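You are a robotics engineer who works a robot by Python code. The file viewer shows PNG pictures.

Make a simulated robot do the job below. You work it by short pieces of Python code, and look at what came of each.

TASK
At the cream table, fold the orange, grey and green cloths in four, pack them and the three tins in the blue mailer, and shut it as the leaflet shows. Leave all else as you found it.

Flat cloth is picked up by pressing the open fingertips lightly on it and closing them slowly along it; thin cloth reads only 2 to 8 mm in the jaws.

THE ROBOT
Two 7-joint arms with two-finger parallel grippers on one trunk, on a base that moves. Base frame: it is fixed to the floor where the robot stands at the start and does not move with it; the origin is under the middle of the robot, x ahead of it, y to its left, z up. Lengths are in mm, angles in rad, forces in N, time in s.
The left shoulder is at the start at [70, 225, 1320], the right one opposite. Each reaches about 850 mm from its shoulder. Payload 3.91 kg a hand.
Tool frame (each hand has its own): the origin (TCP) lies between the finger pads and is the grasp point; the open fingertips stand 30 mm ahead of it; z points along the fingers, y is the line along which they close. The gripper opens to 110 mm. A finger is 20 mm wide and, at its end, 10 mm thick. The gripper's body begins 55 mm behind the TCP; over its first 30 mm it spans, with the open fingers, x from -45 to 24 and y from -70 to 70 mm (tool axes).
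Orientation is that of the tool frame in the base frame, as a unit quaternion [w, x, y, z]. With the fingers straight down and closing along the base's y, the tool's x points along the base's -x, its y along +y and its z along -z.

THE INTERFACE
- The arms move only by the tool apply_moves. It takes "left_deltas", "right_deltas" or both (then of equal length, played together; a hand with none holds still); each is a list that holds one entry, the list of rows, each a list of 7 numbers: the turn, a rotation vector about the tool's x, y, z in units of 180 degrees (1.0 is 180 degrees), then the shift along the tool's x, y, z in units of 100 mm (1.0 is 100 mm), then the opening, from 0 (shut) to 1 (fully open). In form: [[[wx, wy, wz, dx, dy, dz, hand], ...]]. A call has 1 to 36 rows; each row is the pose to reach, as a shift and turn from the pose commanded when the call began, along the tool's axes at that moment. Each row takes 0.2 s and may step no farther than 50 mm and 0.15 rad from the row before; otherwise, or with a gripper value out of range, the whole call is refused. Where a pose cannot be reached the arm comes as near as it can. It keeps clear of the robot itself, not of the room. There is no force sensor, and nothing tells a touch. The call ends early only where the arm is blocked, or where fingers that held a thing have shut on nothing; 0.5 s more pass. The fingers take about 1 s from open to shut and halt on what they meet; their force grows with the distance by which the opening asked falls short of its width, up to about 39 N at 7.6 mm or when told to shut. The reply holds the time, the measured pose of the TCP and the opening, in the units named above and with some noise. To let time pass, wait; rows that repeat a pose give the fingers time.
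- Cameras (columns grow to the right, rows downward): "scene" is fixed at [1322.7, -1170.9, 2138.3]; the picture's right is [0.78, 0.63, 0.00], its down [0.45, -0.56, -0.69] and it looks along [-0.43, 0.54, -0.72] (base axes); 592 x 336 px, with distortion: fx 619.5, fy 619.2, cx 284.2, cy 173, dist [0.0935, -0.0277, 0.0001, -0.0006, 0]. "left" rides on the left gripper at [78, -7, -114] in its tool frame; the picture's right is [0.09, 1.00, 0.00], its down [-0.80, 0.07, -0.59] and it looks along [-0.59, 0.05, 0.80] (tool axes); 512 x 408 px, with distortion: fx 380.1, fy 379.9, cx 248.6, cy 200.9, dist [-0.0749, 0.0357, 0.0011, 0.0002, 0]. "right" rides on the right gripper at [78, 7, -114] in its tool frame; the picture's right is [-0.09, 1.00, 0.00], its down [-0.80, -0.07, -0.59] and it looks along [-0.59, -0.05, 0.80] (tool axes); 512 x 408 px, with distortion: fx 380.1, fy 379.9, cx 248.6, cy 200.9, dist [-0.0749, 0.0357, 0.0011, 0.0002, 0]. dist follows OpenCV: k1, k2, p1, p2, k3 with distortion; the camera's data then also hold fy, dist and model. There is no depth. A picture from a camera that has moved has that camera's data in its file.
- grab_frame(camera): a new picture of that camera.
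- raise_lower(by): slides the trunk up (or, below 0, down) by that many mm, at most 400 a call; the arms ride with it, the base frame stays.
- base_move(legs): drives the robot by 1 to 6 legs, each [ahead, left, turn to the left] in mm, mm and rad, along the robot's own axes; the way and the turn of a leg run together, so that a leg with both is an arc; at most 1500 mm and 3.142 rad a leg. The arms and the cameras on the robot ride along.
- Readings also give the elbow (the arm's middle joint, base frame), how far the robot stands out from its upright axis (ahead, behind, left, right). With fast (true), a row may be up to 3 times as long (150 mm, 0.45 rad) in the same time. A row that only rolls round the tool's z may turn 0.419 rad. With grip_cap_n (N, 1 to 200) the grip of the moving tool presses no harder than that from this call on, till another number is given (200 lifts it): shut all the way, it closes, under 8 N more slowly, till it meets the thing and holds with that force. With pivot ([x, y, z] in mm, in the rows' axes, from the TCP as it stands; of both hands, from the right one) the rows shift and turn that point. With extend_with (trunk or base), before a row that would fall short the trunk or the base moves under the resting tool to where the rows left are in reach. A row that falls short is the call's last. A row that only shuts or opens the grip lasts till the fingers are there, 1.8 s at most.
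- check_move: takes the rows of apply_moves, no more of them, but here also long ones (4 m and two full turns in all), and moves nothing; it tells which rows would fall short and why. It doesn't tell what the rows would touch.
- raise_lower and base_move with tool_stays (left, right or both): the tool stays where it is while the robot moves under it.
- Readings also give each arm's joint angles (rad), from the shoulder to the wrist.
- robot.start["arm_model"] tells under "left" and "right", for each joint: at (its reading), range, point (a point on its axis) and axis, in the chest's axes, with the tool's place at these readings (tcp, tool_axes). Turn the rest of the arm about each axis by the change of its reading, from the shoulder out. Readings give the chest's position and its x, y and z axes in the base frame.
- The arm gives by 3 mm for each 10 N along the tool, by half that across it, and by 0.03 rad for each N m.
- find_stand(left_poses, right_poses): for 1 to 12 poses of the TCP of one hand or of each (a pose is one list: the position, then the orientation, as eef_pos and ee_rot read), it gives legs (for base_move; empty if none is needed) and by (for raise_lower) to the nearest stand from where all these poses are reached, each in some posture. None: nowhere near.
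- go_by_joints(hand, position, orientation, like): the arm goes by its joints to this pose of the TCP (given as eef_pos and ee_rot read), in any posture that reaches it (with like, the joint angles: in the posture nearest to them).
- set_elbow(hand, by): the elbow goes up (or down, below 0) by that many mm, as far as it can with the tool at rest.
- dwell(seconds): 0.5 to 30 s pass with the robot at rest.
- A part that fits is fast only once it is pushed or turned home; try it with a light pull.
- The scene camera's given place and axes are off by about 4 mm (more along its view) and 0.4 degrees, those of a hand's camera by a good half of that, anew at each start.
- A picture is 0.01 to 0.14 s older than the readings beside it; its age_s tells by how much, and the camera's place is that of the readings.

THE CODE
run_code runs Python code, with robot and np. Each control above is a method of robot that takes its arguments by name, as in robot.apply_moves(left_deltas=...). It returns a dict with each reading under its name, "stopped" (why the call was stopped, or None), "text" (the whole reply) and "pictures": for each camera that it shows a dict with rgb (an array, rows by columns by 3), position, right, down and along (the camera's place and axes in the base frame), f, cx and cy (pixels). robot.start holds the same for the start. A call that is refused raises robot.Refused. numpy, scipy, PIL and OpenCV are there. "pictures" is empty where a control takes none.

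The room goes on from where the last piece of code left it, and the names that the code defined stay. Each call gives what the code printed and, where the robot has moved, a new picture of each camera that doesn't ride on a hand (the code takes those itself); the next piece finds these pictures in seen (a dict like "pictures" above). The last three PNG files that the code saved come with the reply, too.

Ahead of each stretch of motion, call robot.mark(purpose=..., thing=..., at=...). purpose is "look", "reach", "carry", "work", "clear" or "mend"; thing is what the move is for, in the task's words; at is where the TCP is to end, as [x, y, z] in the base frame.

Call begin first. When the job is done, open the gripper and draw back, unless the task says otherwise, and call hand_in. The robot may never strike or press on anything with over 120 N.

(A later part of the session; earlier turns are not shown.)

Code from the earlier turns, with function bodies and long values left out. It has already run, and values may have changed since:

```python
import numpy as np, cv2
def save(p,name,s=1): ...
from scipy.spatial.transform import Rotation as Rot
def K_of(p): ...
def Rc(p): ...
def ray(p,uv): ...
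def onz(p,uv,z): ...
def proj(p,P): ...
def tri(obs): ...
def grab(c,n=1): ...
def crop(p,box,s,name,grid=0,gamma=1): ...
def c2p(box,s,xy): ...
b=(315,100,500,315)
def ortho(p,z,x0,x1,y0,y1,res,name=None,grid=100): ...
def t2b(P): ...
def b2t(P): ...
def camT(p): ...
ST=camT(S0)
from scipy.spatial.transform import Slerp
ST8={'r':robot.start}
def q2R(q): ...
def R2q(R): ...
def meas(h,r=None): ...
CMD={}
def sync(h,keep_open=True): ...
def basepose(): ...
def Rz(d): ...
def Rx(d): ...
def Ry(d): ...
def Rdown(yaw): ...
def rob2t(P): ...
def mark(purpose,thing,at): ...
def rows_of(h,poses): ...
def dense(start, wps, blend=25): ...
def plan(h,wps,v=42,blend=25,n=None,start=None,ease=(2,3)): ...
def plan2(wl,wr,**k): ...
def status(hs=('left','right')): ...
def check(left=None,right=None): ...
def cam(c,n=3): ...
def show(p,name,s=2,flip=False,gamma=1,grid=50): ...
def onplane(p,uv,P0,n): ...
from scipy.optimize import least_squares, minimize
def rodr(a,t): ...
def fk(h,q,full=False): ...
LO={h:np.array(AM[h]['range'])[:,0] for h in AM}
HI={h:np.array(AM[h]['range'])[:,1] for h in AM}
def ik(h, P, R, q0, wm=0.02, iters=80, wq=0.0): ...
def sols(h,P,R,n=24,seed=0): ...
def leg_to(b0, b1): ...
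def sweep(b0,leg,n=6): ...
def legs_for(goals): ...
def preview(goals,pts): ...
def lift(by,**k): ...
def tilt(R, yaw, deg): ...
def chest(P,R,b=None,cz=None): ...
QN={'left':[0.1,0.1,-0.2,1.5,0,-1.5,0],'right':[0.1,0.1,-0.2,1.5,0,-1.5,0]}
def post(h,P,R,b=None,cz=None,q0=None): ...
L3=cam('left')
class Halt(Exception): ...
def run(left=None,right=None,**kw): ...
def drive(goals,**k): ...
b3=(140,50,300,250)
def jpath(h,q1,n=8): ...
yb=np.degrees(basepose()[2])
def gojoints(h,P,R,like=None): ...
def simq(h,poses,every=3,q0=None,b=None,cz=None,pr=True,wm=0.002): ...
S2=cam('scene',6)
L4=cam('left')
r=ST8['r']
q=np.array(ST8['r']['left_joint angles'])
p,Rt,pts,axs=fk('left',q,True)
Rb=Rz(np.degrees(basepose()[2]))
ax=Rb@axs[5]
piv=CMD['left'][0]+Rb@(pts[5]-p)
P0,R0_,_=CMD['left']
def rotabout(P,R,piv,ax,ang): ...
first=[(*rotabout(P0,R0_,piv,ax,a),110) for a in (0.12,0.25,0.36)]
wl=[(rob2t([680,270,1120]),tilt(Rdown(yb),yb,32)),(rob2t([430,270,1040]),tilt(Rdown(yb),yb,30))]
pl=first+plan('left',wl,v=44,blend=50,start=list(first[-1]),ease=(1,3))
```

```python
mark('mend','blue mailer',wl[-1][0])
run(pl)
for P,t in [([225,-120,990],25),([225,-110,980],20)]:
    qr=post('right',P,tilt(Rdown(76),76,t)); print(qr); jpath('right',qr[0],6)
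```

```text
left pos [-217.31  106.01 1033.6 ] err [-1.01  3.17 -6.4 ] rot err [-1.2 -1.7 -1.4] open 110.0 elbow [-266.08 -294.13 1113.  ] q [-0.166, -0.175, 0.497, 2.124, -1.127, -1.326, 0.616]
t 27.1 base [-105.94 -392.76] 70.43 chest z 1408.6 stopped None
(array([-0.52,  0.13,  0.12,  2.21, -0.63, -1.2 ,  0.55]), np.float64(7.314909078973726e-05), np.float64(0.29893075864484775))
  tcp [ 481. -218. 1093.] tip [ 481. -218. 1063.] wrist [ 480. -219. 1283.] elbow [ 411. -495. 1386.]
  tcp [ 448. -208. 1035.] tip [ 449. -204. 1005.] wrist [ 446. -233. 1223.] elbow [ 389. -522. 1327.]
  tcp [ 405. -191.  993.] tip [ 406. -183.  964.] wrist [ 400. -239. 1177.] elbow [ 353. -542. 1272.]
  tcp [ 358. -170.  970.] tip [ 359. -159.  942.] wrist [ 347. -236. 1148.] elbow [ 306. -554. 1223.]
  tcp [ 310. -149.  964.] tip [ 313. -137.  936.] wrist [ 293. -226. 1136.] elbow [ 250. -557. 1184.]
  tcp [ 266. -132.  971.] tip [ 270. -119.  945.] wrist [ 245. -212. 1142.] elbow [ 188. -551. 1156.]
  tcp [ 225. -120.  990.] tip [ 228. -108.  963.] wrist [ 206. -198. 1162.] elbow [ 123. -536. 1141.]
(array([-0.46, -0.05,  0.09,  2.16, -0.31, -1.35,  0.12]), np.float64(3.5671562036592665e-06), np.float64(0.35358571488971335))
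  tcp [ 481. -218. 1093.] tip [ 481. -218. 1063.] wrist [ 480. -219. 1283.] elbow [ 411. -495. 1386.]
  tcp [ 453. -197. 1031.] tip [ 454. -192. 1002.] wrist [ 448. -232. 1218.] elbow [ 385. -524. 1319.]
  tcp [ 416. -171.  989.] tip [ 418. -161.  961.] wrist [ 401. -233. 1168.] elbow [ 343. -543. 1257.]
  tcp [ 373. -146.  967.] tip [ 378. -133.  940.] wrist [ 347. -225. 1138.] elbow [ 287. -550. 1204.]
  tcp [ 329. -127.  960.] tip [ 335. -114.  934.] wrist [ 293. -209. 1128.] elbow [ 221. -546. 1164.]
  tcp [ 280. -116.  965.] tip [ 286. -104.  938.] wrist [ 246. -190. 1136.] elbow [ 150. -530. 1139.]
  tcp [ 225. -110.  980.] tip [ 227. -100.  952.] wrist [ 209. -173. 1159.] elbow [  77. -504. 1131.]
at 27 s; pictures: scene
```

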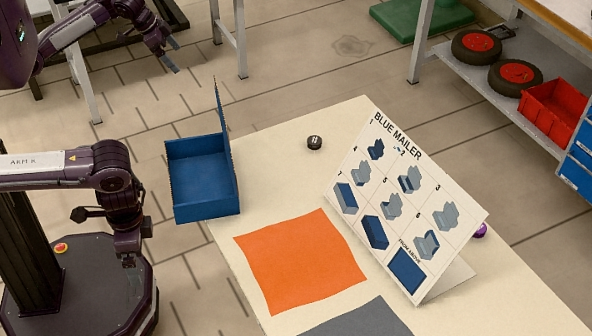

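```python
r=robot.grab_frame(camera='scene'); print(r['text'])
crop(r['pictures']['scene'],(0,0,220,120),6,'a.png',gamma=0.6)
pr=plan('right',[([235,-90,980],tilt(Rdown(76),76,20),60),([243,-25,885],tilt(Rdown(76),76,20),50)]); simq('right',pr,2); check(right=pr)
```

```text
taken
   0 [ 471. -212. 1083.] [-0.54  1.5   0.38  1.78 -1.41 -0.09  1.74] err 0.0 margin 0.06
   2 [ 409. -180. 1056.] [-0.59  1.64  0.23  1.97 -1.11 -0.12  1.95] err 0.0 margin 0.35
   4 [ 340. -144. 1026.] [-0.92  1.95  0.29  2.1  -0.72 -0.22  2.21] err 0.0 margin 0.24
   6 [ 271. -109.  996.] [-1.15  2.3   0.36  2.12 -0.47 -0.4   2.46] err 4.9 margin 0.0
   8 [238. -65. 944.] [-1.15  2.57  0.34  1.97 -0.29 -0.45  2.65] err 155.9 margin 0.0
   10 [242. -32. 895.] [-1.15  2.57  0.37  1.82 -0.24 -0.42  2.65] err 283.6 margin 0.0
   11 [243. -25. 885.] [-1.15  2.57  0.37  1.79 -0.22 -0.42  2.65] err 308.0 margin 0.0
right hand would fall short: row 8, 9, 10, 11, 12 (row 8: joint 1, 2 at its end (1 is at the shoulder); short by 16.0 mm and 0.017 rad; another posture of the arm reaches the last pose; with extend_with the robot looks for a place from which the rows are in reach)
at 27 s; pictures: scene, a.png
```

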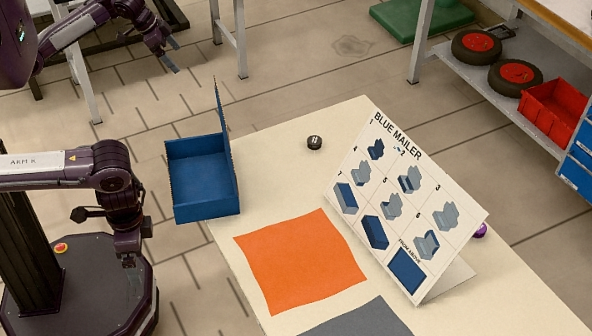

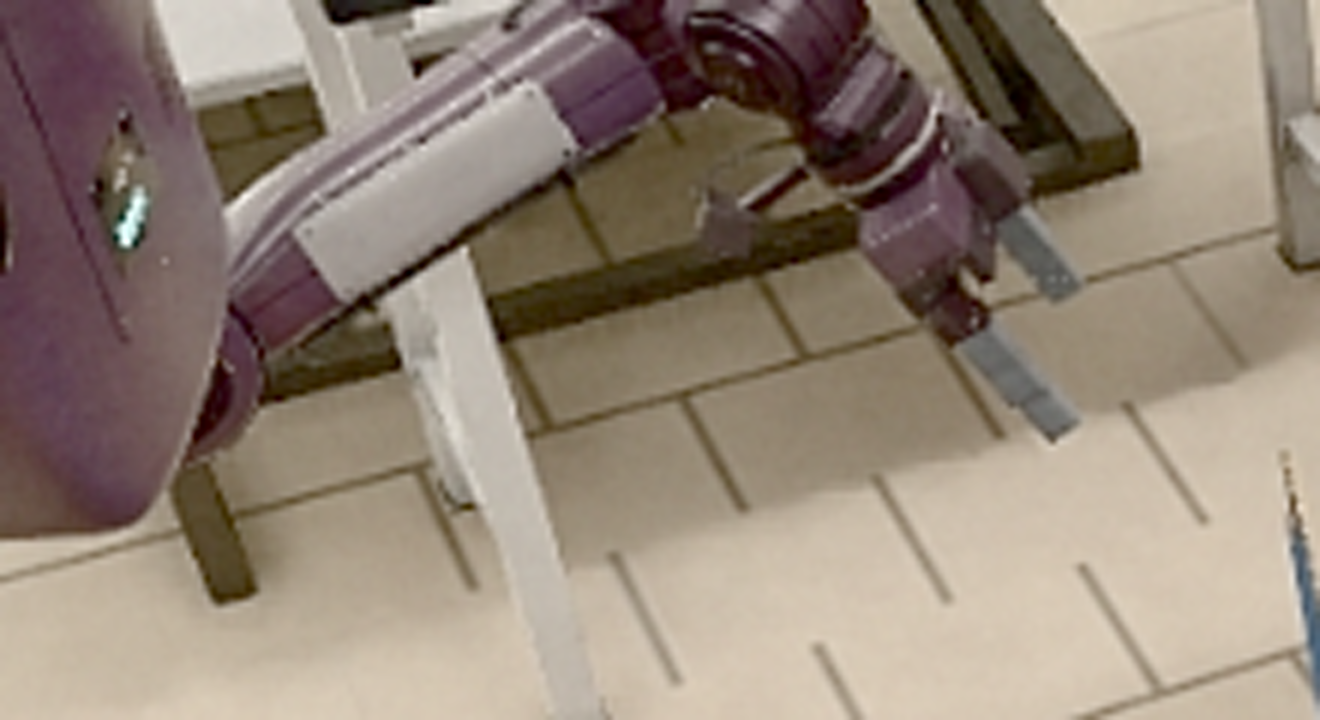

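```python
r=robot.dwell(seconds=0.5); ST8['r']=r; status()
```

```text
left pos [-217.22  106.05 1033.6 ] err [-0.91  3.21 -6.4 ] rot err [-1.3 -1.6 -1.5] open 110.0 elbow [-266.08 -294.13 1113.  ] q [-0.166, -0.175, 0.497, 2.124, -1.127, -1.326, 0.616]
right pos [ 484.83 -219.77 1088.9 ] err [-0.11 -0.49  0.4 ] rot err [0. 0. 0.] open 110.0 elbow [ 412.28 -497.47 1384.  ] q [-0.52, 1.484, 0.412, 1.749, -1.475, -0.096, 1.705]
t 27.6 base [-105.94 -392.76] 70.43 chest z 1408.6 stopped None
at 28 s; pictures: scene
```

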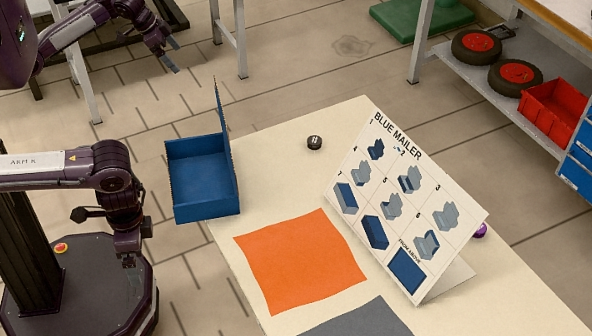

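```python
def ikfix(h,P,R,j,val,b=None,cz=None,q0=None):
    Pc,Rc_=chest(P,R,b,cz); q0=np.array(QN[h] if q0 is None else q0,float)
    def f(q):
        p,Rt=fk(h,q); return np.r_[(p-Pc)/100,3*Rot.from_matrix(Rt@Rc_.T).as_rotvec(),0.5*(q[j]-val)]
    s=least_squares(f,np.clip(q0,LO[h]+.01,HI[h]-.01),bounds=(LO[h],HI[h])); return s.x,np.abs(s.fun[:6]).max()
Pl=rob2t([400,260,1000]); Rl=tilt(Rdown(yb-90),yb,15)
for v in [0.1,0.25,0.4]: print(ikfix('left',Pl,Rl,1,v,q0=[0,.2,-.2,1.9,0,-1.5,-1.5]))
Pr=[228,-105,975]; Rr=tilt(Rdown(76),76,25)
for v in [0.1,0.25,0.4]: print(ikfix('right',Pr,Rr,1,v))
```

```text
(array([-0.22,  0.1 , -0.15,  2.07,  1.  , -1.59, -2.39]), np.float64(2.0463630789890885e-14))
(array([-0.11,  0.24, -0.3 ,  2.  ,  1.47, -1.67, -2.67]), np.float64(0.0025593899709043925))
(array([-0.1 ,  0.28, -0.33,  2.01,  1.47, -1.7 , -2.63]), np.float64(0.02363955994919479))
(array([-0.48,  0.1 ,  0.08,  2.15, -0.46, -1.2 ,  0.38]), np.float64(3.012701199622825e-14))
(array([-0.45,  0.25,  0.04,  2.14, -0.63, -1.16,  0.67]), np.float64(1.9709716525539988e-10))
(array([-0.42,  0.4 , -0.01,  2.13, -0.72, -1.12,  0.9 ]), np.float64(1.4779288903810084e-14))
at 28 s; pictures: none, as the robot has not moved
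```

```python
Pl=rob2t([410,300,1000]); Rl=tilt(Rdown(yb-90),yb,15)
ql,e=ikfix('left',Pl,Rl,4,0.0,q0=[0,.2,-.2,1.9,0,-1.5,-1.5]); print(ql,e); jpath('left',ql,4)
mark('mend','blue mailer',Pl)
gojoints('left',Pl,Rl,ql)
qr,e=ikfix('right',Pr,Rr,1,0.2)
mark('mend','blue mailer',Pr)
gojoints('right',Pr,Rr,qr)
R4=cam('right'); show(R4,'a.png',gamma=0.8)
L4=cam('left'); show(L4,'b.png',gamma=0.8)
```

```text
[-0.22 -0.14  0.28  2.07  0.   -1.57 -1.88] 2.2737367544323206e-15
  tcp [-221.  105. 1035.] tip [-215.  119. 1009.] wrist [-261.   19. 1200.] elbow [-267. -294. 1113.]
  tcp [-231.  115. 1031.] tip [-227.  128. 1004.] wrist [-260.   32. 1199.] elbow [-269. -297. 1113.]
  tcp [-241.  116. 1022.] tip [-237.  127.  995.] wrist [-261.   41. 1196.] elbow [-272. -300. 1113.]
  tcp [-248.  108. 1012.] tip [-245.  118.  984.] wrist [-264.   47. 1191.] elbow [-274. -303. 1113.]
  tcp [-251.   94. 1000.] tip [-249.  101.  971.] wrist [-268.   48. 1184.] elbow [-276. -306. 1114.]
left pos [-251.8   94.2  999.5] err [0. 0. 0.] rot err [0. 0. 0.] open 110.0 elbow [-269.36 -308.76 1116.  ] q [-0.22, -0.169, 0.305, 2.077, -0.01, -1.566, -1.901]
right pos [ 484.92 -219.73 1088.8 ] err [-0.02 -0.45  0.3 ] rot err [0. 0. 0.] open 110.0 elbow [ 412.28 -497.47 1385.  ] q [-0.52, 1.485, 0.408, 1.747, -1.47, -0.094, 1.705]
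t 30.8 base [-105.94 -392.76] 70.43 chest z 1409.6 stopped None
left pos [-252.54   94.63  999.7 ] err [-0.74  0.43  0.2 ] rot err [ 0.  -0.   0.1] open 110.0 elbow [-269.77 -307.85 1115.  ] q [-0.218, -0.164, 0.3, 2.079, -0.01, -1.569, -1.894]
right pos [ 228.24 -103.49  974.8 ] err [0. 0. 0.] rot err [0. 0. 0.] open 110.0 elbow [ 145.1  -530.08 1137.  ] q [-0.466, 0.195, 0.04, 2.147, -0.532, -1.185, 0.539]
t 34.0 base [-105.94 -392.76] 70.43 chest z 1408.7 stopped None
at 34 s; pictures: scene, a.png, b.png
```

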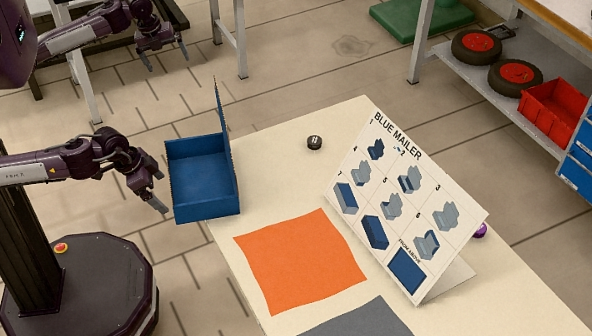

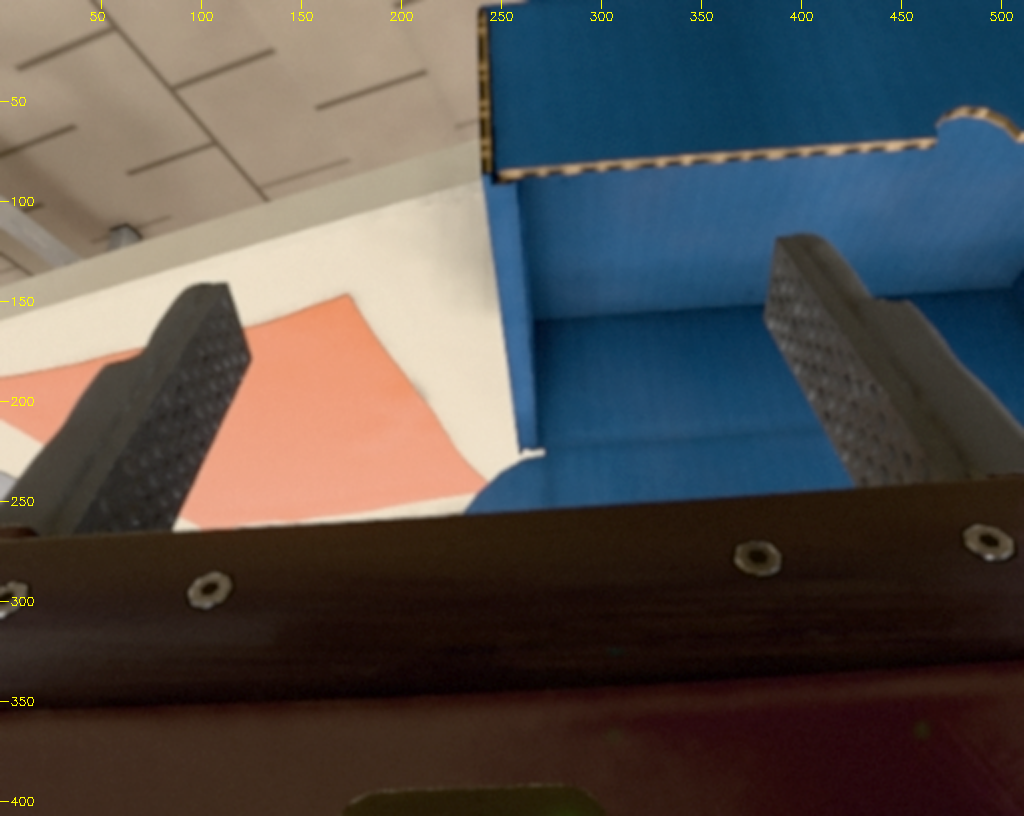

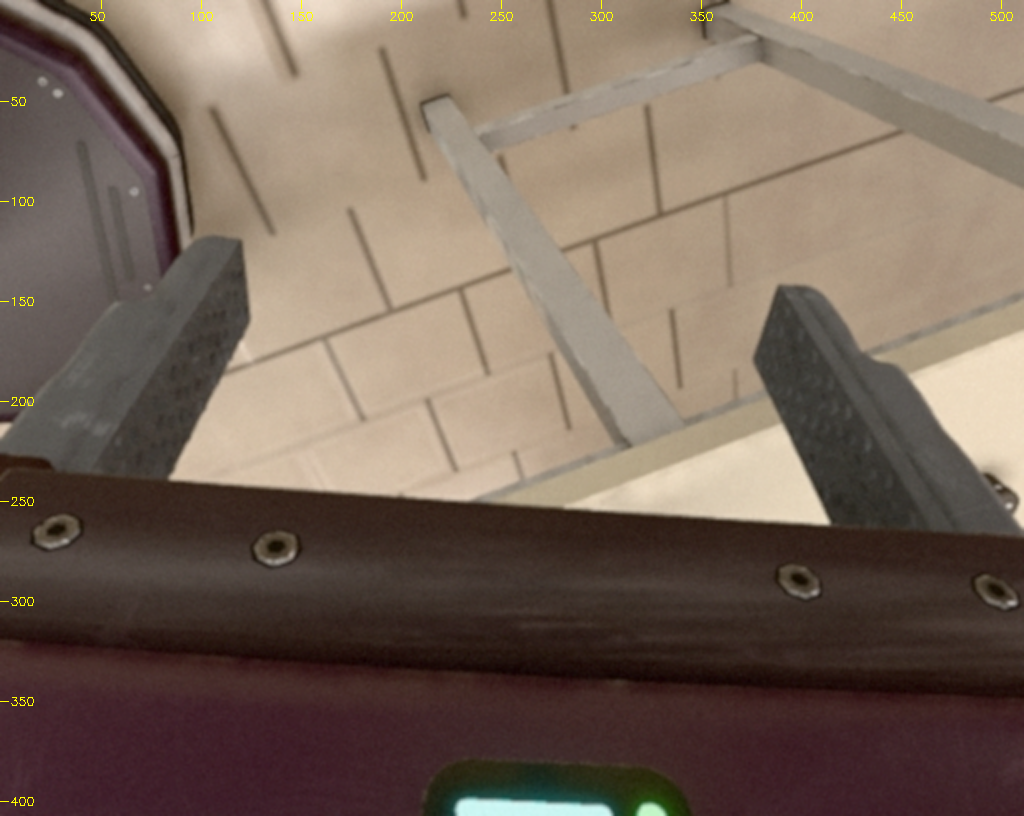

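```python
S3=cam('scene',6)
crop(R4,(220,60,300,240),6,'a.png',grid=10,gamma=0.7)
print(tri([(R4,(242,88)),(S3,c2p(b3,6,(203,944)))]))
print(tri([(R4,(260,225)),(S3,c2p(b3,6,(585,893)))]))
print('orange corner',tri([(R4,(174.3,146.6)),(S3,c2p(b3,6,(559,1124)))]))
for z in [898,900,902]:
    print(z,onz(R4,[(242,90),(258,90),(260,225),(268,224),(467,72),(485,55)],z))
print(onz(R4,[(268,160),(504,143)],833))
```

```text
(array([235.9 , -75.35, 899.59]), array([4., 4.]))
(array([279.35,  88.51, 897.95]), array([0.1, 0.1]))
orange corner (array([343.77,  41.3 , 827.53]), array([4.2, 4.2]))
898 [[238.07 -77.34 898.  ]
 [230.13 -74.35 898.  ]
 [279.36  88.14 898.  ]
 [271.92  88.93 898.  ]
 [123.58 -49.74 898.  ]
 [116.55 -58.97 898.  ]]
900 [[237.45 -79.24 900.  ]
 [229.61 -76.29 900.  ]
 [278.17  83.99 900.  ]
 [270.84  84.77 900.  ]
 [124.51 -52.02 900.  ]
 [117.58 -61.12 900.  ]]
902 [[236.83 -81.14 902.  ]
 [229.09 -78.23 902.  ]
 [276.99  79.85 902.  ]
 [269.76  80.61 902.  ]
 [125.44 -54.3  902.  ]
 [118.6  -63.27 902.  ]]
[[265.97  81.91 833.  ]
 [ 43.06 136.27 833.  ]]
at 34 s; pictures: a.png
```

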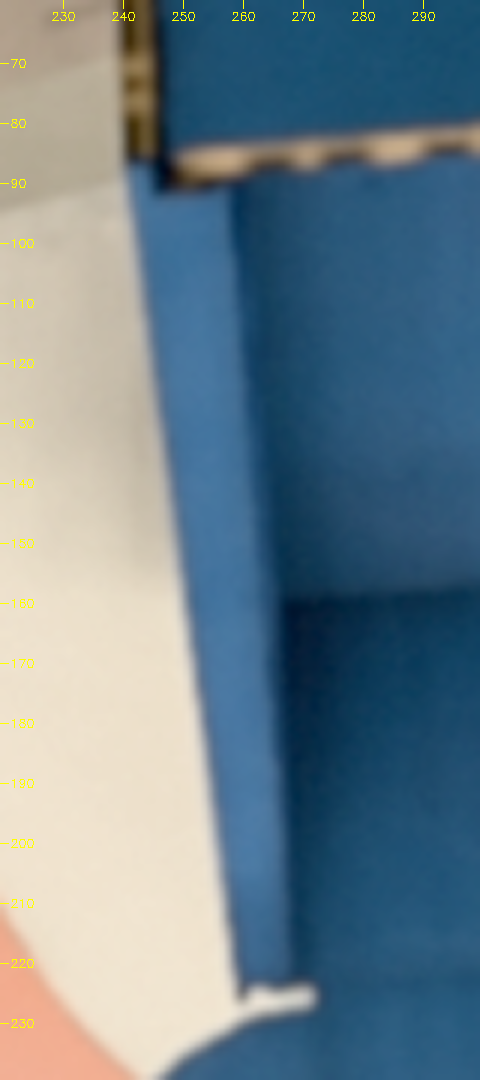

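```python
Rg=tilt(Rdown(75.8),75.8,20); G=np.array([249.5,-13,886.])
pr=plan('right',[(G-Rg[:,2]*55,Rg,45),(G,Rg,40)],v=35)
simq('right',pr,2)
mark('mend','blue mailer',G)
run(right=pr)
def grip(hs,o,cap=None,n=1):
    kw={} if cap is None else {'grip_cap_n':cap}
    return run(**{h:[(CMD[h][0],CMD[h][1],o)]*n for h in hs},**kw)
grip(['right'],0,cap=10)
R5=cam('right'); show(R5,'a.png',gamma=0.8)
```

```text
0 [231. -91. 969.] [-0.41  0.18  0.04  2.09 -0.55 -1.2   0.54] err 0.0 margin 0.43
   2 [243. -38. 939.] [-0.18  0.16 -0.01  1.83 -0.54 -1.24  0.53] err 0.0 margin 0.56
   4 [249. -16. 895.] [-0.09  0.23 -0.12  1.64 -0.45 -1.13  0.53] err 0.0 margin 0.63
   5 [250. -13. 886.] [-0.07  0.24 -0.14  1.6  -0.43 -1.1   0.53] err 0.0 margin 0.64
right pos [248.87 -13.92 885.8 ] err [-0.63 -0.92 -0.2 ] rot err [0.1 0.2 0. ] open 40.8 elbow [ 185.   -428.75 1115.  ] q [-0.087, 0.22, -0.131, 1.618, -0.405, -1.108, 0.492]
t 36.2 base [-105.94 -392.76] 70.43 chest z 1408.9 stopped None
right pos [248.81 -14.27 886.6 ] err [-0.69 -1.27  0.6 ] rot err [0.1 0.2 0. ] open 9.4 elbow [ 185.   -428.75 1115.  ] q [-0.089, 0.218, -0.129, 1.621, -0.408, -1.114, 0.492]
t 39.0 base [-105.94 -392.76] 70.43 chest z 1408.9 stopped None
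at 39 s; pictures: scene, a.png
```

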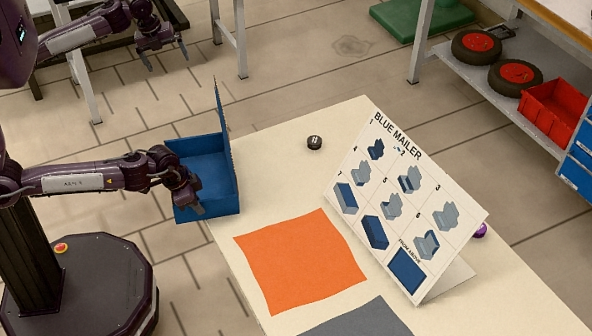

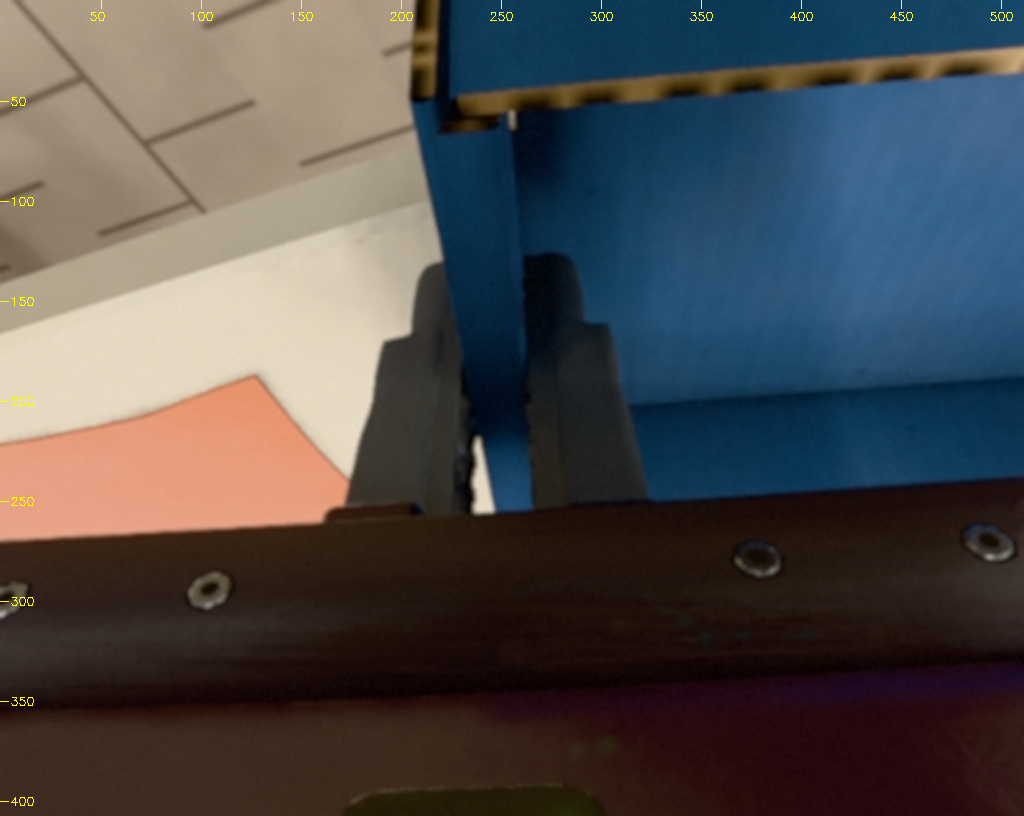

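```python
Rg2=tilt(Rdown(90),90,20); G2=np.array([273,146,886.8])
mark('mend','blue mailer',G2)
pr=plan('right',[(G2,Rg2)],v=24)
run(right=pr)
grip(['right'],40)
Pr=rob2t([430,-220,1030]); Rr=tilt(Rdown(yb),yb,30)
pr=plan('right',[(G2-Rg2[:,2]*70,),(Pr,Rr,60)],v=44)
simq('right',pr,2)
mark('clear','blue mailer',Pr)
run(right=pr)
preview([(200,-380,85),(480,-290,90)],[(410,300),(430,-220)])
R6=cam('right'); show(R6,'a.png',gamma=0.8)
```

```text
right pos [271.64 143.96 886.6 ] err [-1.36 -2.04 -0.2 ] rot err [-0.   0.1 -0.1] open 9.4 elbow [ 210.57 -261.49 1157.  ] q [0.499, 0.115, -0.195, 0.909, -0.475, -0.977, 0.26]
t 41.9 base [-105.94 -392.76] 70.43 chest z 1408.9 stopped None
right pos [272.07 144.48 887.5 ] err [-0.93 -1.52  0.7 ] rot err [-0.   0.1  0.4] open 40.3 elbow [ 211.48 -261.08 1157.  ] q [0.504, 0.115, -0.194, 0.904, -0.482, -0.977, 0.255]
t 42.6 base [-105.94 -392.76] 70.43 chest z 1408.9 stopped None
   0 [273. 141. 901.] [ 0.49  0.12 -0.17  0.95 -0.51 -1.01  0.28] err 0.0 margin 0.52
   2 [270. 105. 959.] [ 0.33  0.11 -0.03  1.32 -0.68 -1.22  0.39] err 0.0 margin 0.51
   4 [260.  35. 989.] [ 0.05  0.1   0.04  1.73 -0.71 -1.29  0.52] err 0.0 margin 0.5
   6 [ 250.  -31. 1017.] [-0.2   0.13  0.06  2.04 -0.66 -1.3   0.63] err 0.0 margin 0.47
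   8 [ 245.  -61. 1030.] [-0.32  0.18  0.06  2.17 -0.61 -1.28  0.68] err 0.0 margin 0.34
right pos [ 244.96  -63.17 1031.1 ] err [-0.43 -1.87  1.1 ] rot err [-0.2  0.2  0.3] open 60.3 elbow [ 147.64 -489.45 1122.  ] q [-0.325, 0.157, 0.068, 2.189, -0.621, -1.293, 0.668]
t 44.9 base [-105.94 -392.76] 70.43 chest z 1409.0 stopped None
leg [  77.78 -297.02    0.25]
   [ -29. -397.] 74 [array([-205.,   80.]), array([300., -44.])]
   [  47. -396.] 78 [array([-158.,   68.]), array([354., -23.])]
   [ 124. -390.] 81 [array([-111.,   60.]), array([406.,   2.])]
   [ 200. -380.] 85 [array([-63.,  55.]), array([457.,  29.])]
leg [ 102.16 -275.9     0.09]
   [ 271. -360.] 86 [array([-2., 69.]), array([518.,  55.])]
   [ 341. -338.] 88 [array([59., 85.]), array([580.,  82.])]
   [ 411. -315.] 89 [array([120., 102.]), array([640., 110.])]
   [ 480. -290.] 90 [array([180., 120.]), array([700., 140.])]
at 45 s; pictures: scene, a.png
```

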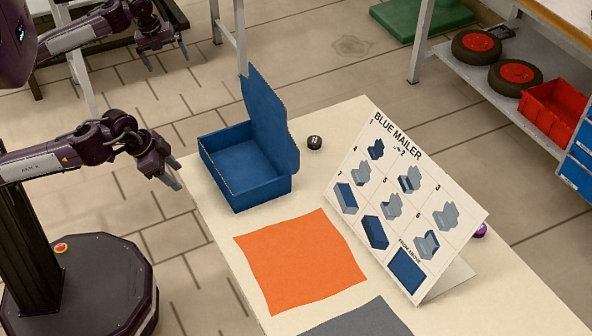

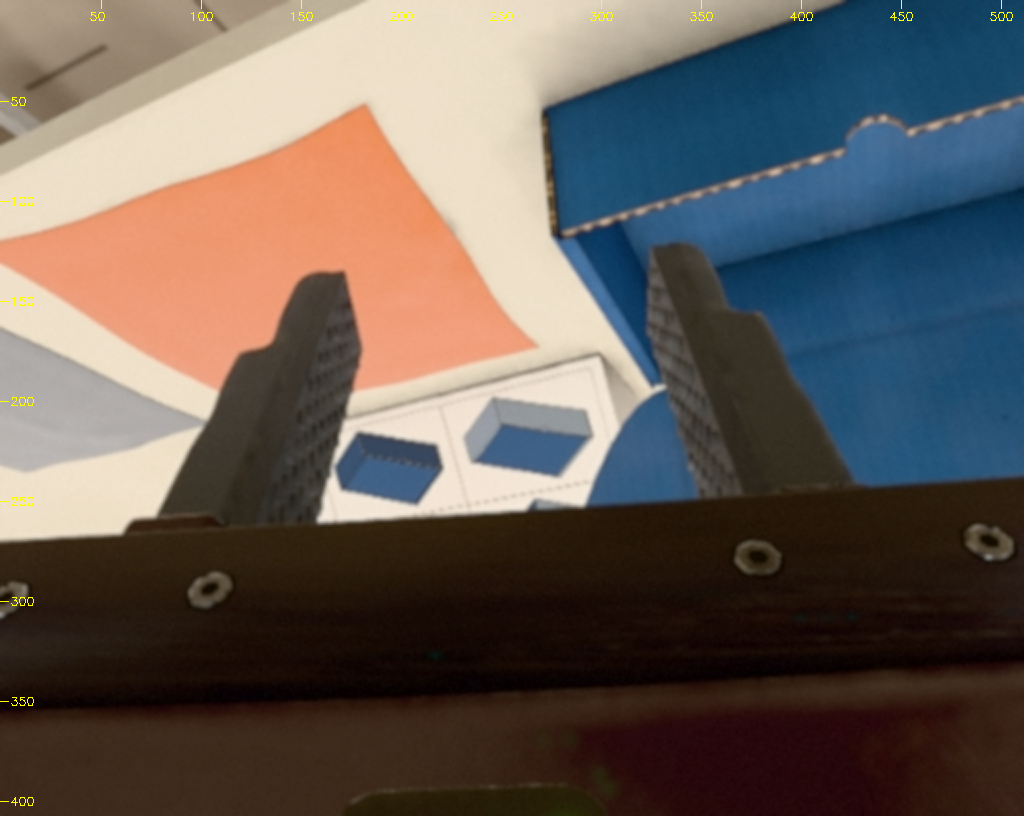

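```python
mark('reach','orange cloth',[595,285,860])
drive([(480,-290,90)]) if False else None
preview([(480,-290,90)],[(410,300),(430,-220)])
drive([(480,-290,90)])
R7=cam('right'); show(R7,'a.png',gamma=1.0)
L7=cam('left'); show(L7,'b.png',gamma=1.0)
```

```text
leg [ 201.84 -562.68    0.34]
   [  43. -386.] 75 [array([-143.,   87.]), array([365., -26.])]
   [ 191. -366.] 80 [array([-35.,  89.]), array([481.,  20.])]
   [ 337. -334.] 85 [array([ 73., 100.]), array([593.,  75.])]
   [ 480. -290.] 90 [array([180., 120.]), array([700., 140.])]
left pos [179.08 117.41 999.8 ] err [0. 0. 0.] rot err [0. 0. 0.] open 110.0 elbow [ 292.64 -268.39 1115.  ] q [-0.225, -0.143, 0.262, 2.08, 0.124, -1.569, -1.984]
right pos [ 700.55  135.02 1031.4 ] err [0. 0. 0.] rot err [0. 0. 0.] open 60.3 elbow [ 751.53 -298.6  1122.  ] q [-0.323, 0.154, 0.07, 2.189, -0.623, -1.295, 0.667]
t 49.2 base [ 478.75 -294.9 ] 90.02 chest z 1408.8 stopped None
at 49 s; pictures: scene, a.png, b.png
```

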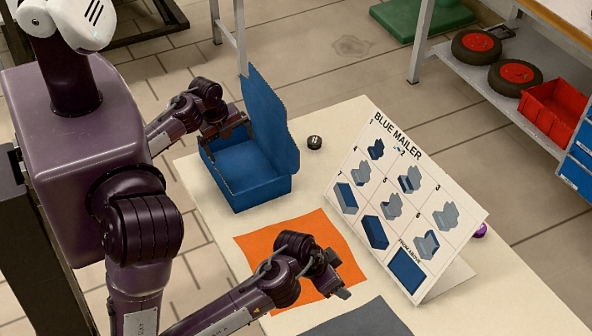

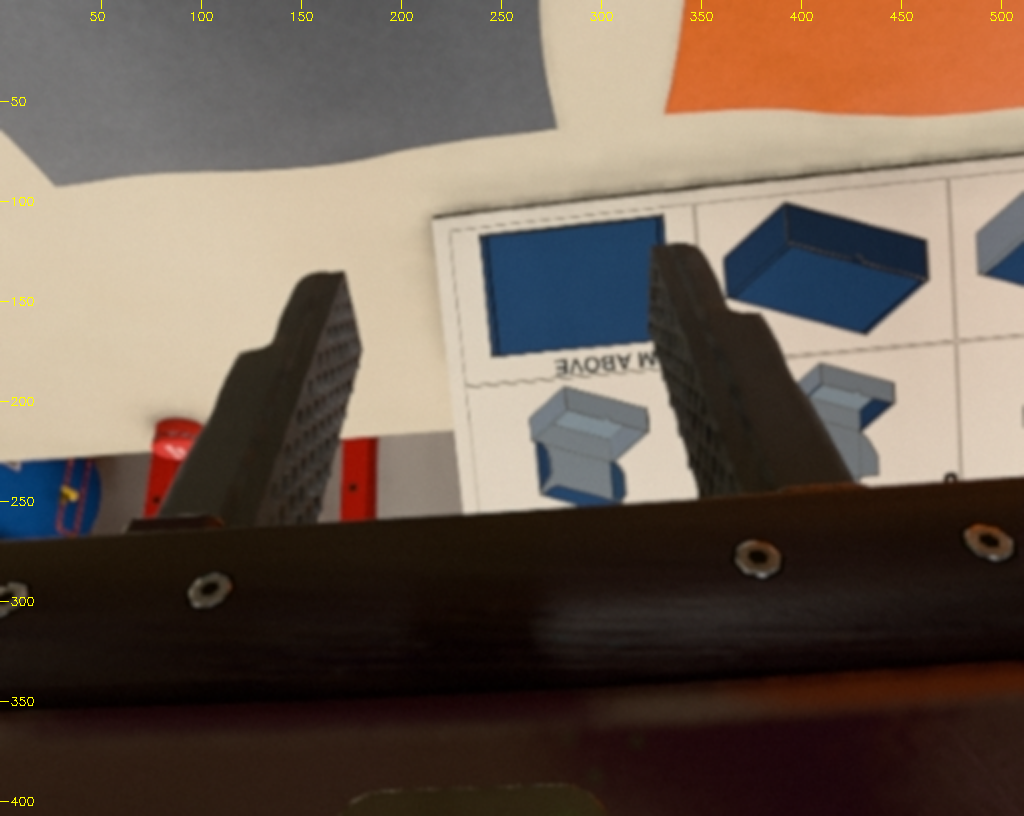

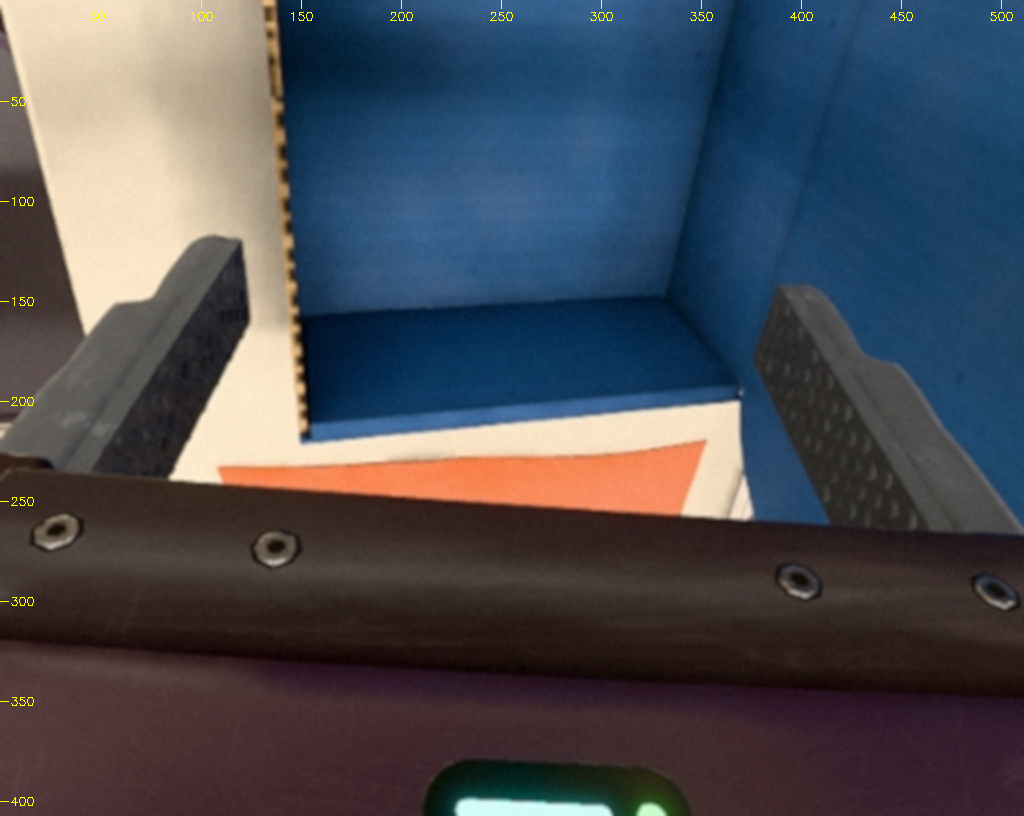

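```python
print('red',onz(R7,(88,214),832))
print('fr top',tri([(R6,(276,117.5)),(L7,(151,220))]))
print('br top',tri([(R6,(326,192)),(L7,(369,200))]))
print('or near-left',tri([(R6,(182.5,52)),(L7,(108.5,233)),(R4,(174.3,146.6))]))
print('or far-left',tri([(R6,(269,173)),(L7,(352.5,219.5))]))
print('or far-right',tri([(R7,(331.5,56.5)),(ST,(np.array((1102,837))+.5)/3-.5)]))
print('grey far-left',tri([(R7,(278,63.5)),(ST,(np.array((1141,885))+.5)/3-.5)]))
print('grey far-right',onz(R7,(27,92),829))
print('leaflet',tri([(R7,(215.5,108)),(ST,c2p(b,6,(610,1240)))]), onz(R6,(299,177),829))
print('black',tri([(L3,(267,190)),(ST,(314.5,139.5))]))
```

```text
red [1010.74  605.78  832.  ]
fr top (array([277.12,  82.68, 894.07]), array([0.9, 0.9]))
br top (array([274.23, 255.9 , 895.93]), array([2.3, 2.3]))
or near-left (array([349.25,  43.34, 820.56]), array([0.8, 0.7, 0.5]))
or far-left (array([363.61, 305.65, 821.88]), array([1.2, 1.2]))
or far-right (array([618.75, 289.39, 827.27]), array([5.6, 5.6]))
grey far-left (array([671.06, 292.68, 827.55]), array([4.7, 4.7]))
grey far-right [928.98 292.84 829.  ]
leaflet (array([739.62, 349.48, 831.72]), array([5.8, 5.8])) [322.09 324.84 829.  ]
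black (array([135.45, 401.68, 855.64]), array([3.5, 3.5]))
at 49 s; pictures: none, as the robot has not moved
```

```python
ZT=823
def poly_pts(P,step=8):
    P=np.array(P,float); out=[]
    for a,b in zip(P,np.roll(P,-1,0)):
        n=max(2,int(np.linalg.norm(b-a)/step)); out+=list(np.linspace(a,b,n))
    c=P.mean(0); out=np.array(out)
    return np.vstack([c+(out-c)*k for k in (1,0.75,0.5,0.25)])
def env_box(u0=16,u1=276,v0=82,v1=255,z0=823,z1=894):
    w=[poly_pts([(a[0],a[1],z0),(b_[0],b_[1],z0),(b_[0],b_[1],z1),(a[0],a[1],z1)]) for a,b_ in [((u0,v0),(u1,v0)),((u1,v0),(u1,v1)),((u1,v1),(u0,v1)),((u0,v1),(u0,v0))]]
    return np.vstack(w)
LID=poly_pts([(28,254,894),(-5,254,905),(-32,254,945),(-32,254,1030),(28,254,1060),(36,254,1120),(256,254,1120),(264,254,1060),(324,254,1030),(324,254,945),(297,254,905),(264,254,894)])
LEAF=np.vstack([poly_pts([(322,328,823),(739,351,823),(731,503,1082),(314,480,1082)],15),poly_pts([(312,520,823),(729,540,823),(733,470,1010),(316,447,1010)],15)])
ENV={'box':env_box(),'lid':LID,'leaf':LEAF}
def sd_cyl(X,c,a,r,hl):
    d=X-c; t=d@a; rad=np.linalg.norm(d-np.outer(t,a),axis=1)
    e=np.c_[rad-r,np.abs(t)-hl]; return np.linalg.norm(np.maximum(e,0),axis=1)+np.minimum(e.max(1),0)
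def sd_box(Xl,lo,hi):
    lo=np.array(lo,float);hi=np.array(hi,float); e=np.abs(Xl-(lo+hi)/2)-(hi-lo)/2
    return np.linalg.norm(np.maximum(e,0),axis=1)+np.minimum(e.max(1),0)
def parts(h,q,P,R,o,b=None):
    b=basepose() if b is None else np.array([b[0],b[1],np.radians(b[2])])
    Rb=Rz(np.degrees(b[2])); p,Rt,pts,axs=fk(h,q,True); pts=(pts-p)@Rb.T+P; axs=axs@Rb.T
    fa=pts[4]-pts[3]; L=np.linalg.norm(fa); ua=pts[3]-pts[1]; Lu=np.linalg.norm(ua); sg=-1 if h=='left' else 1
    w=max(52,o/2+16)
    T=lambda X:(X-P)@R
    return {'upper':lambda X:sd_cyl(X,(pts[3]+pts[1])/2,ua/Lu,55,Lu/2),'elbow':lambda X:sd_cyl(X,pts[3],axs[3],55,60),
     'fore':lambda X:sd_cyl(X,(pts[3]+pts[4])/2,fa/L,45,L/2),'j5':lambda X:sd_cyl(X,pts[4],axs[4],42,55),'j6':lambda X:sd_cyl(X,pts[5],axs[5],42,52),
     'wrist':lambda X:sd_cyl(X,P-R[:,2]*145,R[:,2],43,40),'body':lambda X:sd_box(T(X),(-45,-w,-115),(24,w,-55)),
     'cam':lambda X:sd_box(T(X),(30,sg*7-18,-140),(100,sg*7+18,-98)),
     'f+':lambda X:sd_box(T(X),(-10,o/2,-55),(10,o/2+13,30)),'f-':lambda X:sd_box(T(X),(-10,-o/2-13,-55),(10,-o/2,30))},pts
def clear(h,poses,q0=None,b=None,cz=None,env=None,skip=(),every=3,pr=True):
    env=env or ENV; qs=simq(h,poses,q0=q0,b=b,cz=cz,pr=False); best={}
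    for i,((P,R,o),(q,e,m)) in enumerate(zip(poses,qs)):
        F,pts=parts(h,q,P,R,o,b)
        for en,X in env.items():
            for pn,f in F.items():
                if pn in skip: continue
                d=f(X).min()
                if en not in best or d<best[en][0]: best[en]=(round(float(d),1),pn,i)
        if pr and (i%every==0 or i==len(poses)-1): print('  ',i,np.round(P),q,'e',round(e,1),'m',round(m,2))
    print(h,'rows',len(poses),'clear',best,'min margin',round(min(m for q,e,m in qs),2),'max err',round(max(e for q,e,m in qs),1),'j6min',round(min(q[5] for q,e,m in qs),2))
    return qs[-1][0]
Rl=tilt(Rdown(177),180,8)
pl=plan('left',[([330,100,985],Rdown(80),60),([395,180,930],Rdown(150),40),([390,278,880],Rl,40),([390,278,853],Rl,40)],blend=40)
ql=clear('left',pl)
pr=plan('right',[([597,268,890],Rdown(177),40),([597,268,853],)],blend=40)
qr=clear('right',pr)
```

```text
0 [185. 117. 999.] [-0.23 -0.1   0.2   2.06  0.16 -1.58 -1.9 ] e 0.0 m 0.31
   3 [224. 112. 995.] [-0.23  0.1  -0.07  2.05  0.38 -1.64 -1.42] e 0.0 m 0.37
   6 [267. 107. 991.] [-0.15  0.22 -0.3   2.    0.55 -1.73 -0.96] e 0.0 m 0.27
   9 [309. 102. 987.] [-0.05  0.24 -0.46  1.94  0.67 -1.82 -0.54] e 0.0 m 0.19
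   12 [341. 113. 976.] [ 0.03  0.19 -0.54  1.83  0.77 -1.83 -0.18] e 0.0 m 0.18
   15 [362. 139. 958.] [ 0.12  0.11 -0.57  1.66  0.86 -1.78  0.13] e 0.0 m 0.23
   18 [383. 165. 940.] [ 0.2  -0.   -0.56  1.47  0.95 -1.7   0.42] e 0.0 m 0.31
   21 [393. 215. 912.] [ 0.35 -0.18 -0.43  1.12  0.97 -1.5   0.71] e 0.0 m 0.22
   24 [390. 275. 864.] [ 0.67 -0.3  -0.17  0.48  0.68 -1.17  1.19] e 0.0 m 0.1
   25 [390. 278. 853.] [ 0.72 -0.3  -0.16  0.38  0.59 -1.12  1.31] e 0.0 m 0.1
left rows 26 clear {'box': (55.1, 'f+', 13), 'lid': (26.9, 'body', 23), 'leaf': (20.5, 'f-', 25)} min margin 0.1 max err 0.0 j6min -1.85
   0 [ 697.  139. 1027.] [-0.29  0.12  0.1   2.14 -0.68 -1.3   0.63] e 0.0 m 0.37
   3 [674. 169. 995.] [-0.1   0.04  0.12  1.91 -0.91 -1.35  0.42] e 0.0 m 0.44
   6 [649. 202. 960.] [ 0.1   0.04  0.06  1.62 -1.03 -1.39  0.21] e 0.0 m 0.44
   9 [623. 234. 926.] [ 0.33  0.08 -0.1   1.26 -1.04 -1.36 -0.02] e 0.0 m 0.42
   12 [600. 265. 886.] [ 0.61  0.08 -0.36  0.8  -0.92 -1.22 -0.33] e 0.0 m 0.48
   14 [597. 268. 853.] [ 0.67  0.05 -0.46  0.62 -0.77 -1.1  -0.47] e 0.0 m 0.45
right rows 15 clear {'box': (273.7, 'body', 14), 'lid': (211.3, 'j6', 14), 'leaf': (41.8, 'f-', 14)} min margin 0.37 max err 0.0 j6min -1.39
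at 49 s; pictures: none, as the robot has not moved
```

```python
def pose_tip(tip,R): return np.array(tip,float)-30*R[:,2]
def foldpath(A,B,R0_,R1,H,n=14,z0=None):
    # fingertip path from A to B over an arch of height H
    A=np.array(A,float);B=np.array(B,float); sl=Slerp([0,1],Rot.from_matrix([R0_,R1])); w=[]
    for t in np.linspace(0,1,n+1)[1:]:
        s=(1-np.cos(np.pi*t))/2; s=0.5*s+0.5*t
        tip=A+(B-A)*s; tip[2]+=H*np.sin(np.pi*t)**0.8
        R=sl(s).as_matrix(); w.append((pose_tip(tip,R),R))
    return w
for bb,cz in [((479,-295,90),1350),((540,-290,90),1370),((540,-260,90),1400)]:
    print('==',bb,cz)
    for h,A,B,Ra in [('left',[390,282,ZT],[378,62,ZT+15],tilt(Rdown(177),180,8)),('right',[595,270,ZT],[583,50,ZT+15],Rdown(177))]:
        for j5 in ([-0.6,0,0.6] if h=='left' else [-0.7]):
            P=pose_tip(A,Ra); q0,e=ikfix(h,P,Ra,4,j5,b=bb,cz=cz,q0=[.5,0,-.2,.8,j5,-1.2,1.5 if h=='left' else -.5])
            pp=plan(h,foldpath(A,B,Ra,tilt(Ra,87,50),80),start=[P,Ra,0],v=25)
            print(j5,q0); q1=clear(h,[(P,Ra,36)]+pp,q0=q0,b=bb,cz=cz,pr=False); print('   end',q1)
```

```text
== (479, -295, 90) 1350
-0.6 [ 0.67 -0.06 -0.42  0.76 -0.6  -1.42  2.47]
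left rows 16 clear {'box': (81.2, 'body', 0), 'lid': (-8.4, 'j5', 0), 'leaf': (18.3, 'f-', 0)} min margin 0.0 max err 104.5 j6min -1.62
   end [ 1.1   0.19 -2.57  1.82  1.2  -1.59  3.  ]
0 [ 0.57 -0.11 -0.4   0.85  0.   -1.48  1.91]
left rows 16 clear {'box': (81.2, 'body', 0), 'lid': (31.7, 'body', 5), 'leaf': (18.3, 'f-', 0)} min margin 0.0 max err 104.5 j6min -1.62
   end [ 1.1   0.19 -2.57  1.82  1.2  -1.59  3.  ]
0.6 [ 0.6  -0.21 -0.38  0.76  0.6  -1.42  1.35]
left rows 16 clear {'box': (81.2, 'body', 0), 'lid': (31.7, 'body', 5), 'leaf': (18.3, 'f-', 0)} min margin 0.0 max err 4.3 j6min -1.62
   end [ 0.14  0.51 -1.6   1.77  1.4  -0.83  1.9 ]
-0.7 [ 0.53 -0.01 -0.19  0.94 -0.7  -1.44 -0.66]
right rows 16 clear {'box': (270.3, 'body', 15), 'lid': (205.6, 'j6', 0), 'leaf': (41.5, 'f-', 0)} min margin 0.0 max err 76.0 j6min -1.58
   end [ 1.22  0.26 -2.57  1.95 -0.07 -1.54  1.09]
== (540, -290, 90) 1370
-0.6 [ 0.59  0.04 -0.36  0.83 -0.6  -1.39  2.39]
left rows 16 clear {'box': (81.2, 'body', 0), 'lid': (-2.1, 'j5', 0), 'leaf': (18.3, 'f-', 0)} min margin 0.0 max err 1.2 j6min -1.55
   end [ 0.63  0.6  -2.26  1.76  1.46 -1.08  2.37]
0 [ 0.51 -0.03 -0.33  0.92  0.   -1.45  1.82]
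left rows 16 clear {'box': (81.2, 'body', 0), 'lid': (31.7, 'body', 5), 'leaf': (18.3, 'f-', 0)} min margin 0.19 max err 0.0 j6min -1.56
   end [ 0.2   0.71 -1.69  1.79  1.27 -0.81  2.15]
0.6 [ 0.53 -0.14 -0.29  0.83  0.6  -1.39  1.24]
left rows 16 clear {'box': (81.2, 'body', 0), 'lid': (31.7, 'body', 5), 'leaf': (18.3, 'f-', 0)} min margin 0.27 max err 0.0 j6min -1.55
   end [-0.51  0.43 -0.76  1.86  0.84 -0.42  1.73]
-0.7 [ 0.62 -0.06 -0.37  0.77 -0.7  -1.31 -0.5 ]
right rows 16 clear {'box': (270.3, 'body', 15), 'lid': (208.5, 'j6', 0), 'leaf': (41.5, 'f-', 0)} min margin 0.08 max err 0.0 j6min -1.55
   end [ 1.05  0.19 -2.48  1.79  0.13 -1.55  0.79]
== (540, -260, 90) 1400
-0.6 [ 0.51  0.08 -0.41  0.89 -0.6  -1.35  2.43]
left rows 16 clear {'box': (81.2, 'body', 0), 'lid': (-4.5, 'j5', 0), 'leaf': (18.3, 'f-', 0)} min margin 0.0 max err 0.0 j6min -1.49
   end [ 0.44  0.6  -2.13  1.66  1.44 -0.95  2.35]
0 [ 0.41 -0.01 -0.35  0.97  0.   -1.41  1.84]
left rows 16 clear {'box': (81.2, 'body', 0), 'lid': (31.7, 'body', 5), 'leaf': (18.3, 'f-', 0)} min margin 0.21 max err 0.0 j6min -1.5
   end [ 0.05  0.66 -1.6   1.7   1.25 -0.69  2.16]
0.6 [ 0.43 -0.13 -0.29  0.89  0.6  -1.35  1.25]
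left rows 16 clear {'box': (81.2, 'body', 0), 'lid': (31.7, 'body', 5), 'leaf': (18.3, 'f-', 0)} min margin 0.27 max err 0.0 j6min -1.48
   end [-0.58  0.38 -0.72  1.77  0.81 -0.29  1.76]
-0.7 [ 0.53 -0.03 -0.44  0.83 -0.7  -1.26 -0.45]
right rows 16 clear {'box': (270.3, 'body', 15), 'lid': (209.7, 'j6', 0), 'leaf': (41.5, 'f-', 0)} min margin 0.0 max err 6.0 j6min -1.58
   end [ 0.97  0.1  -2.57  1.7   0.25 -1.58  0.79]
at 49 s; pictures: none, as the robot has not moved
```

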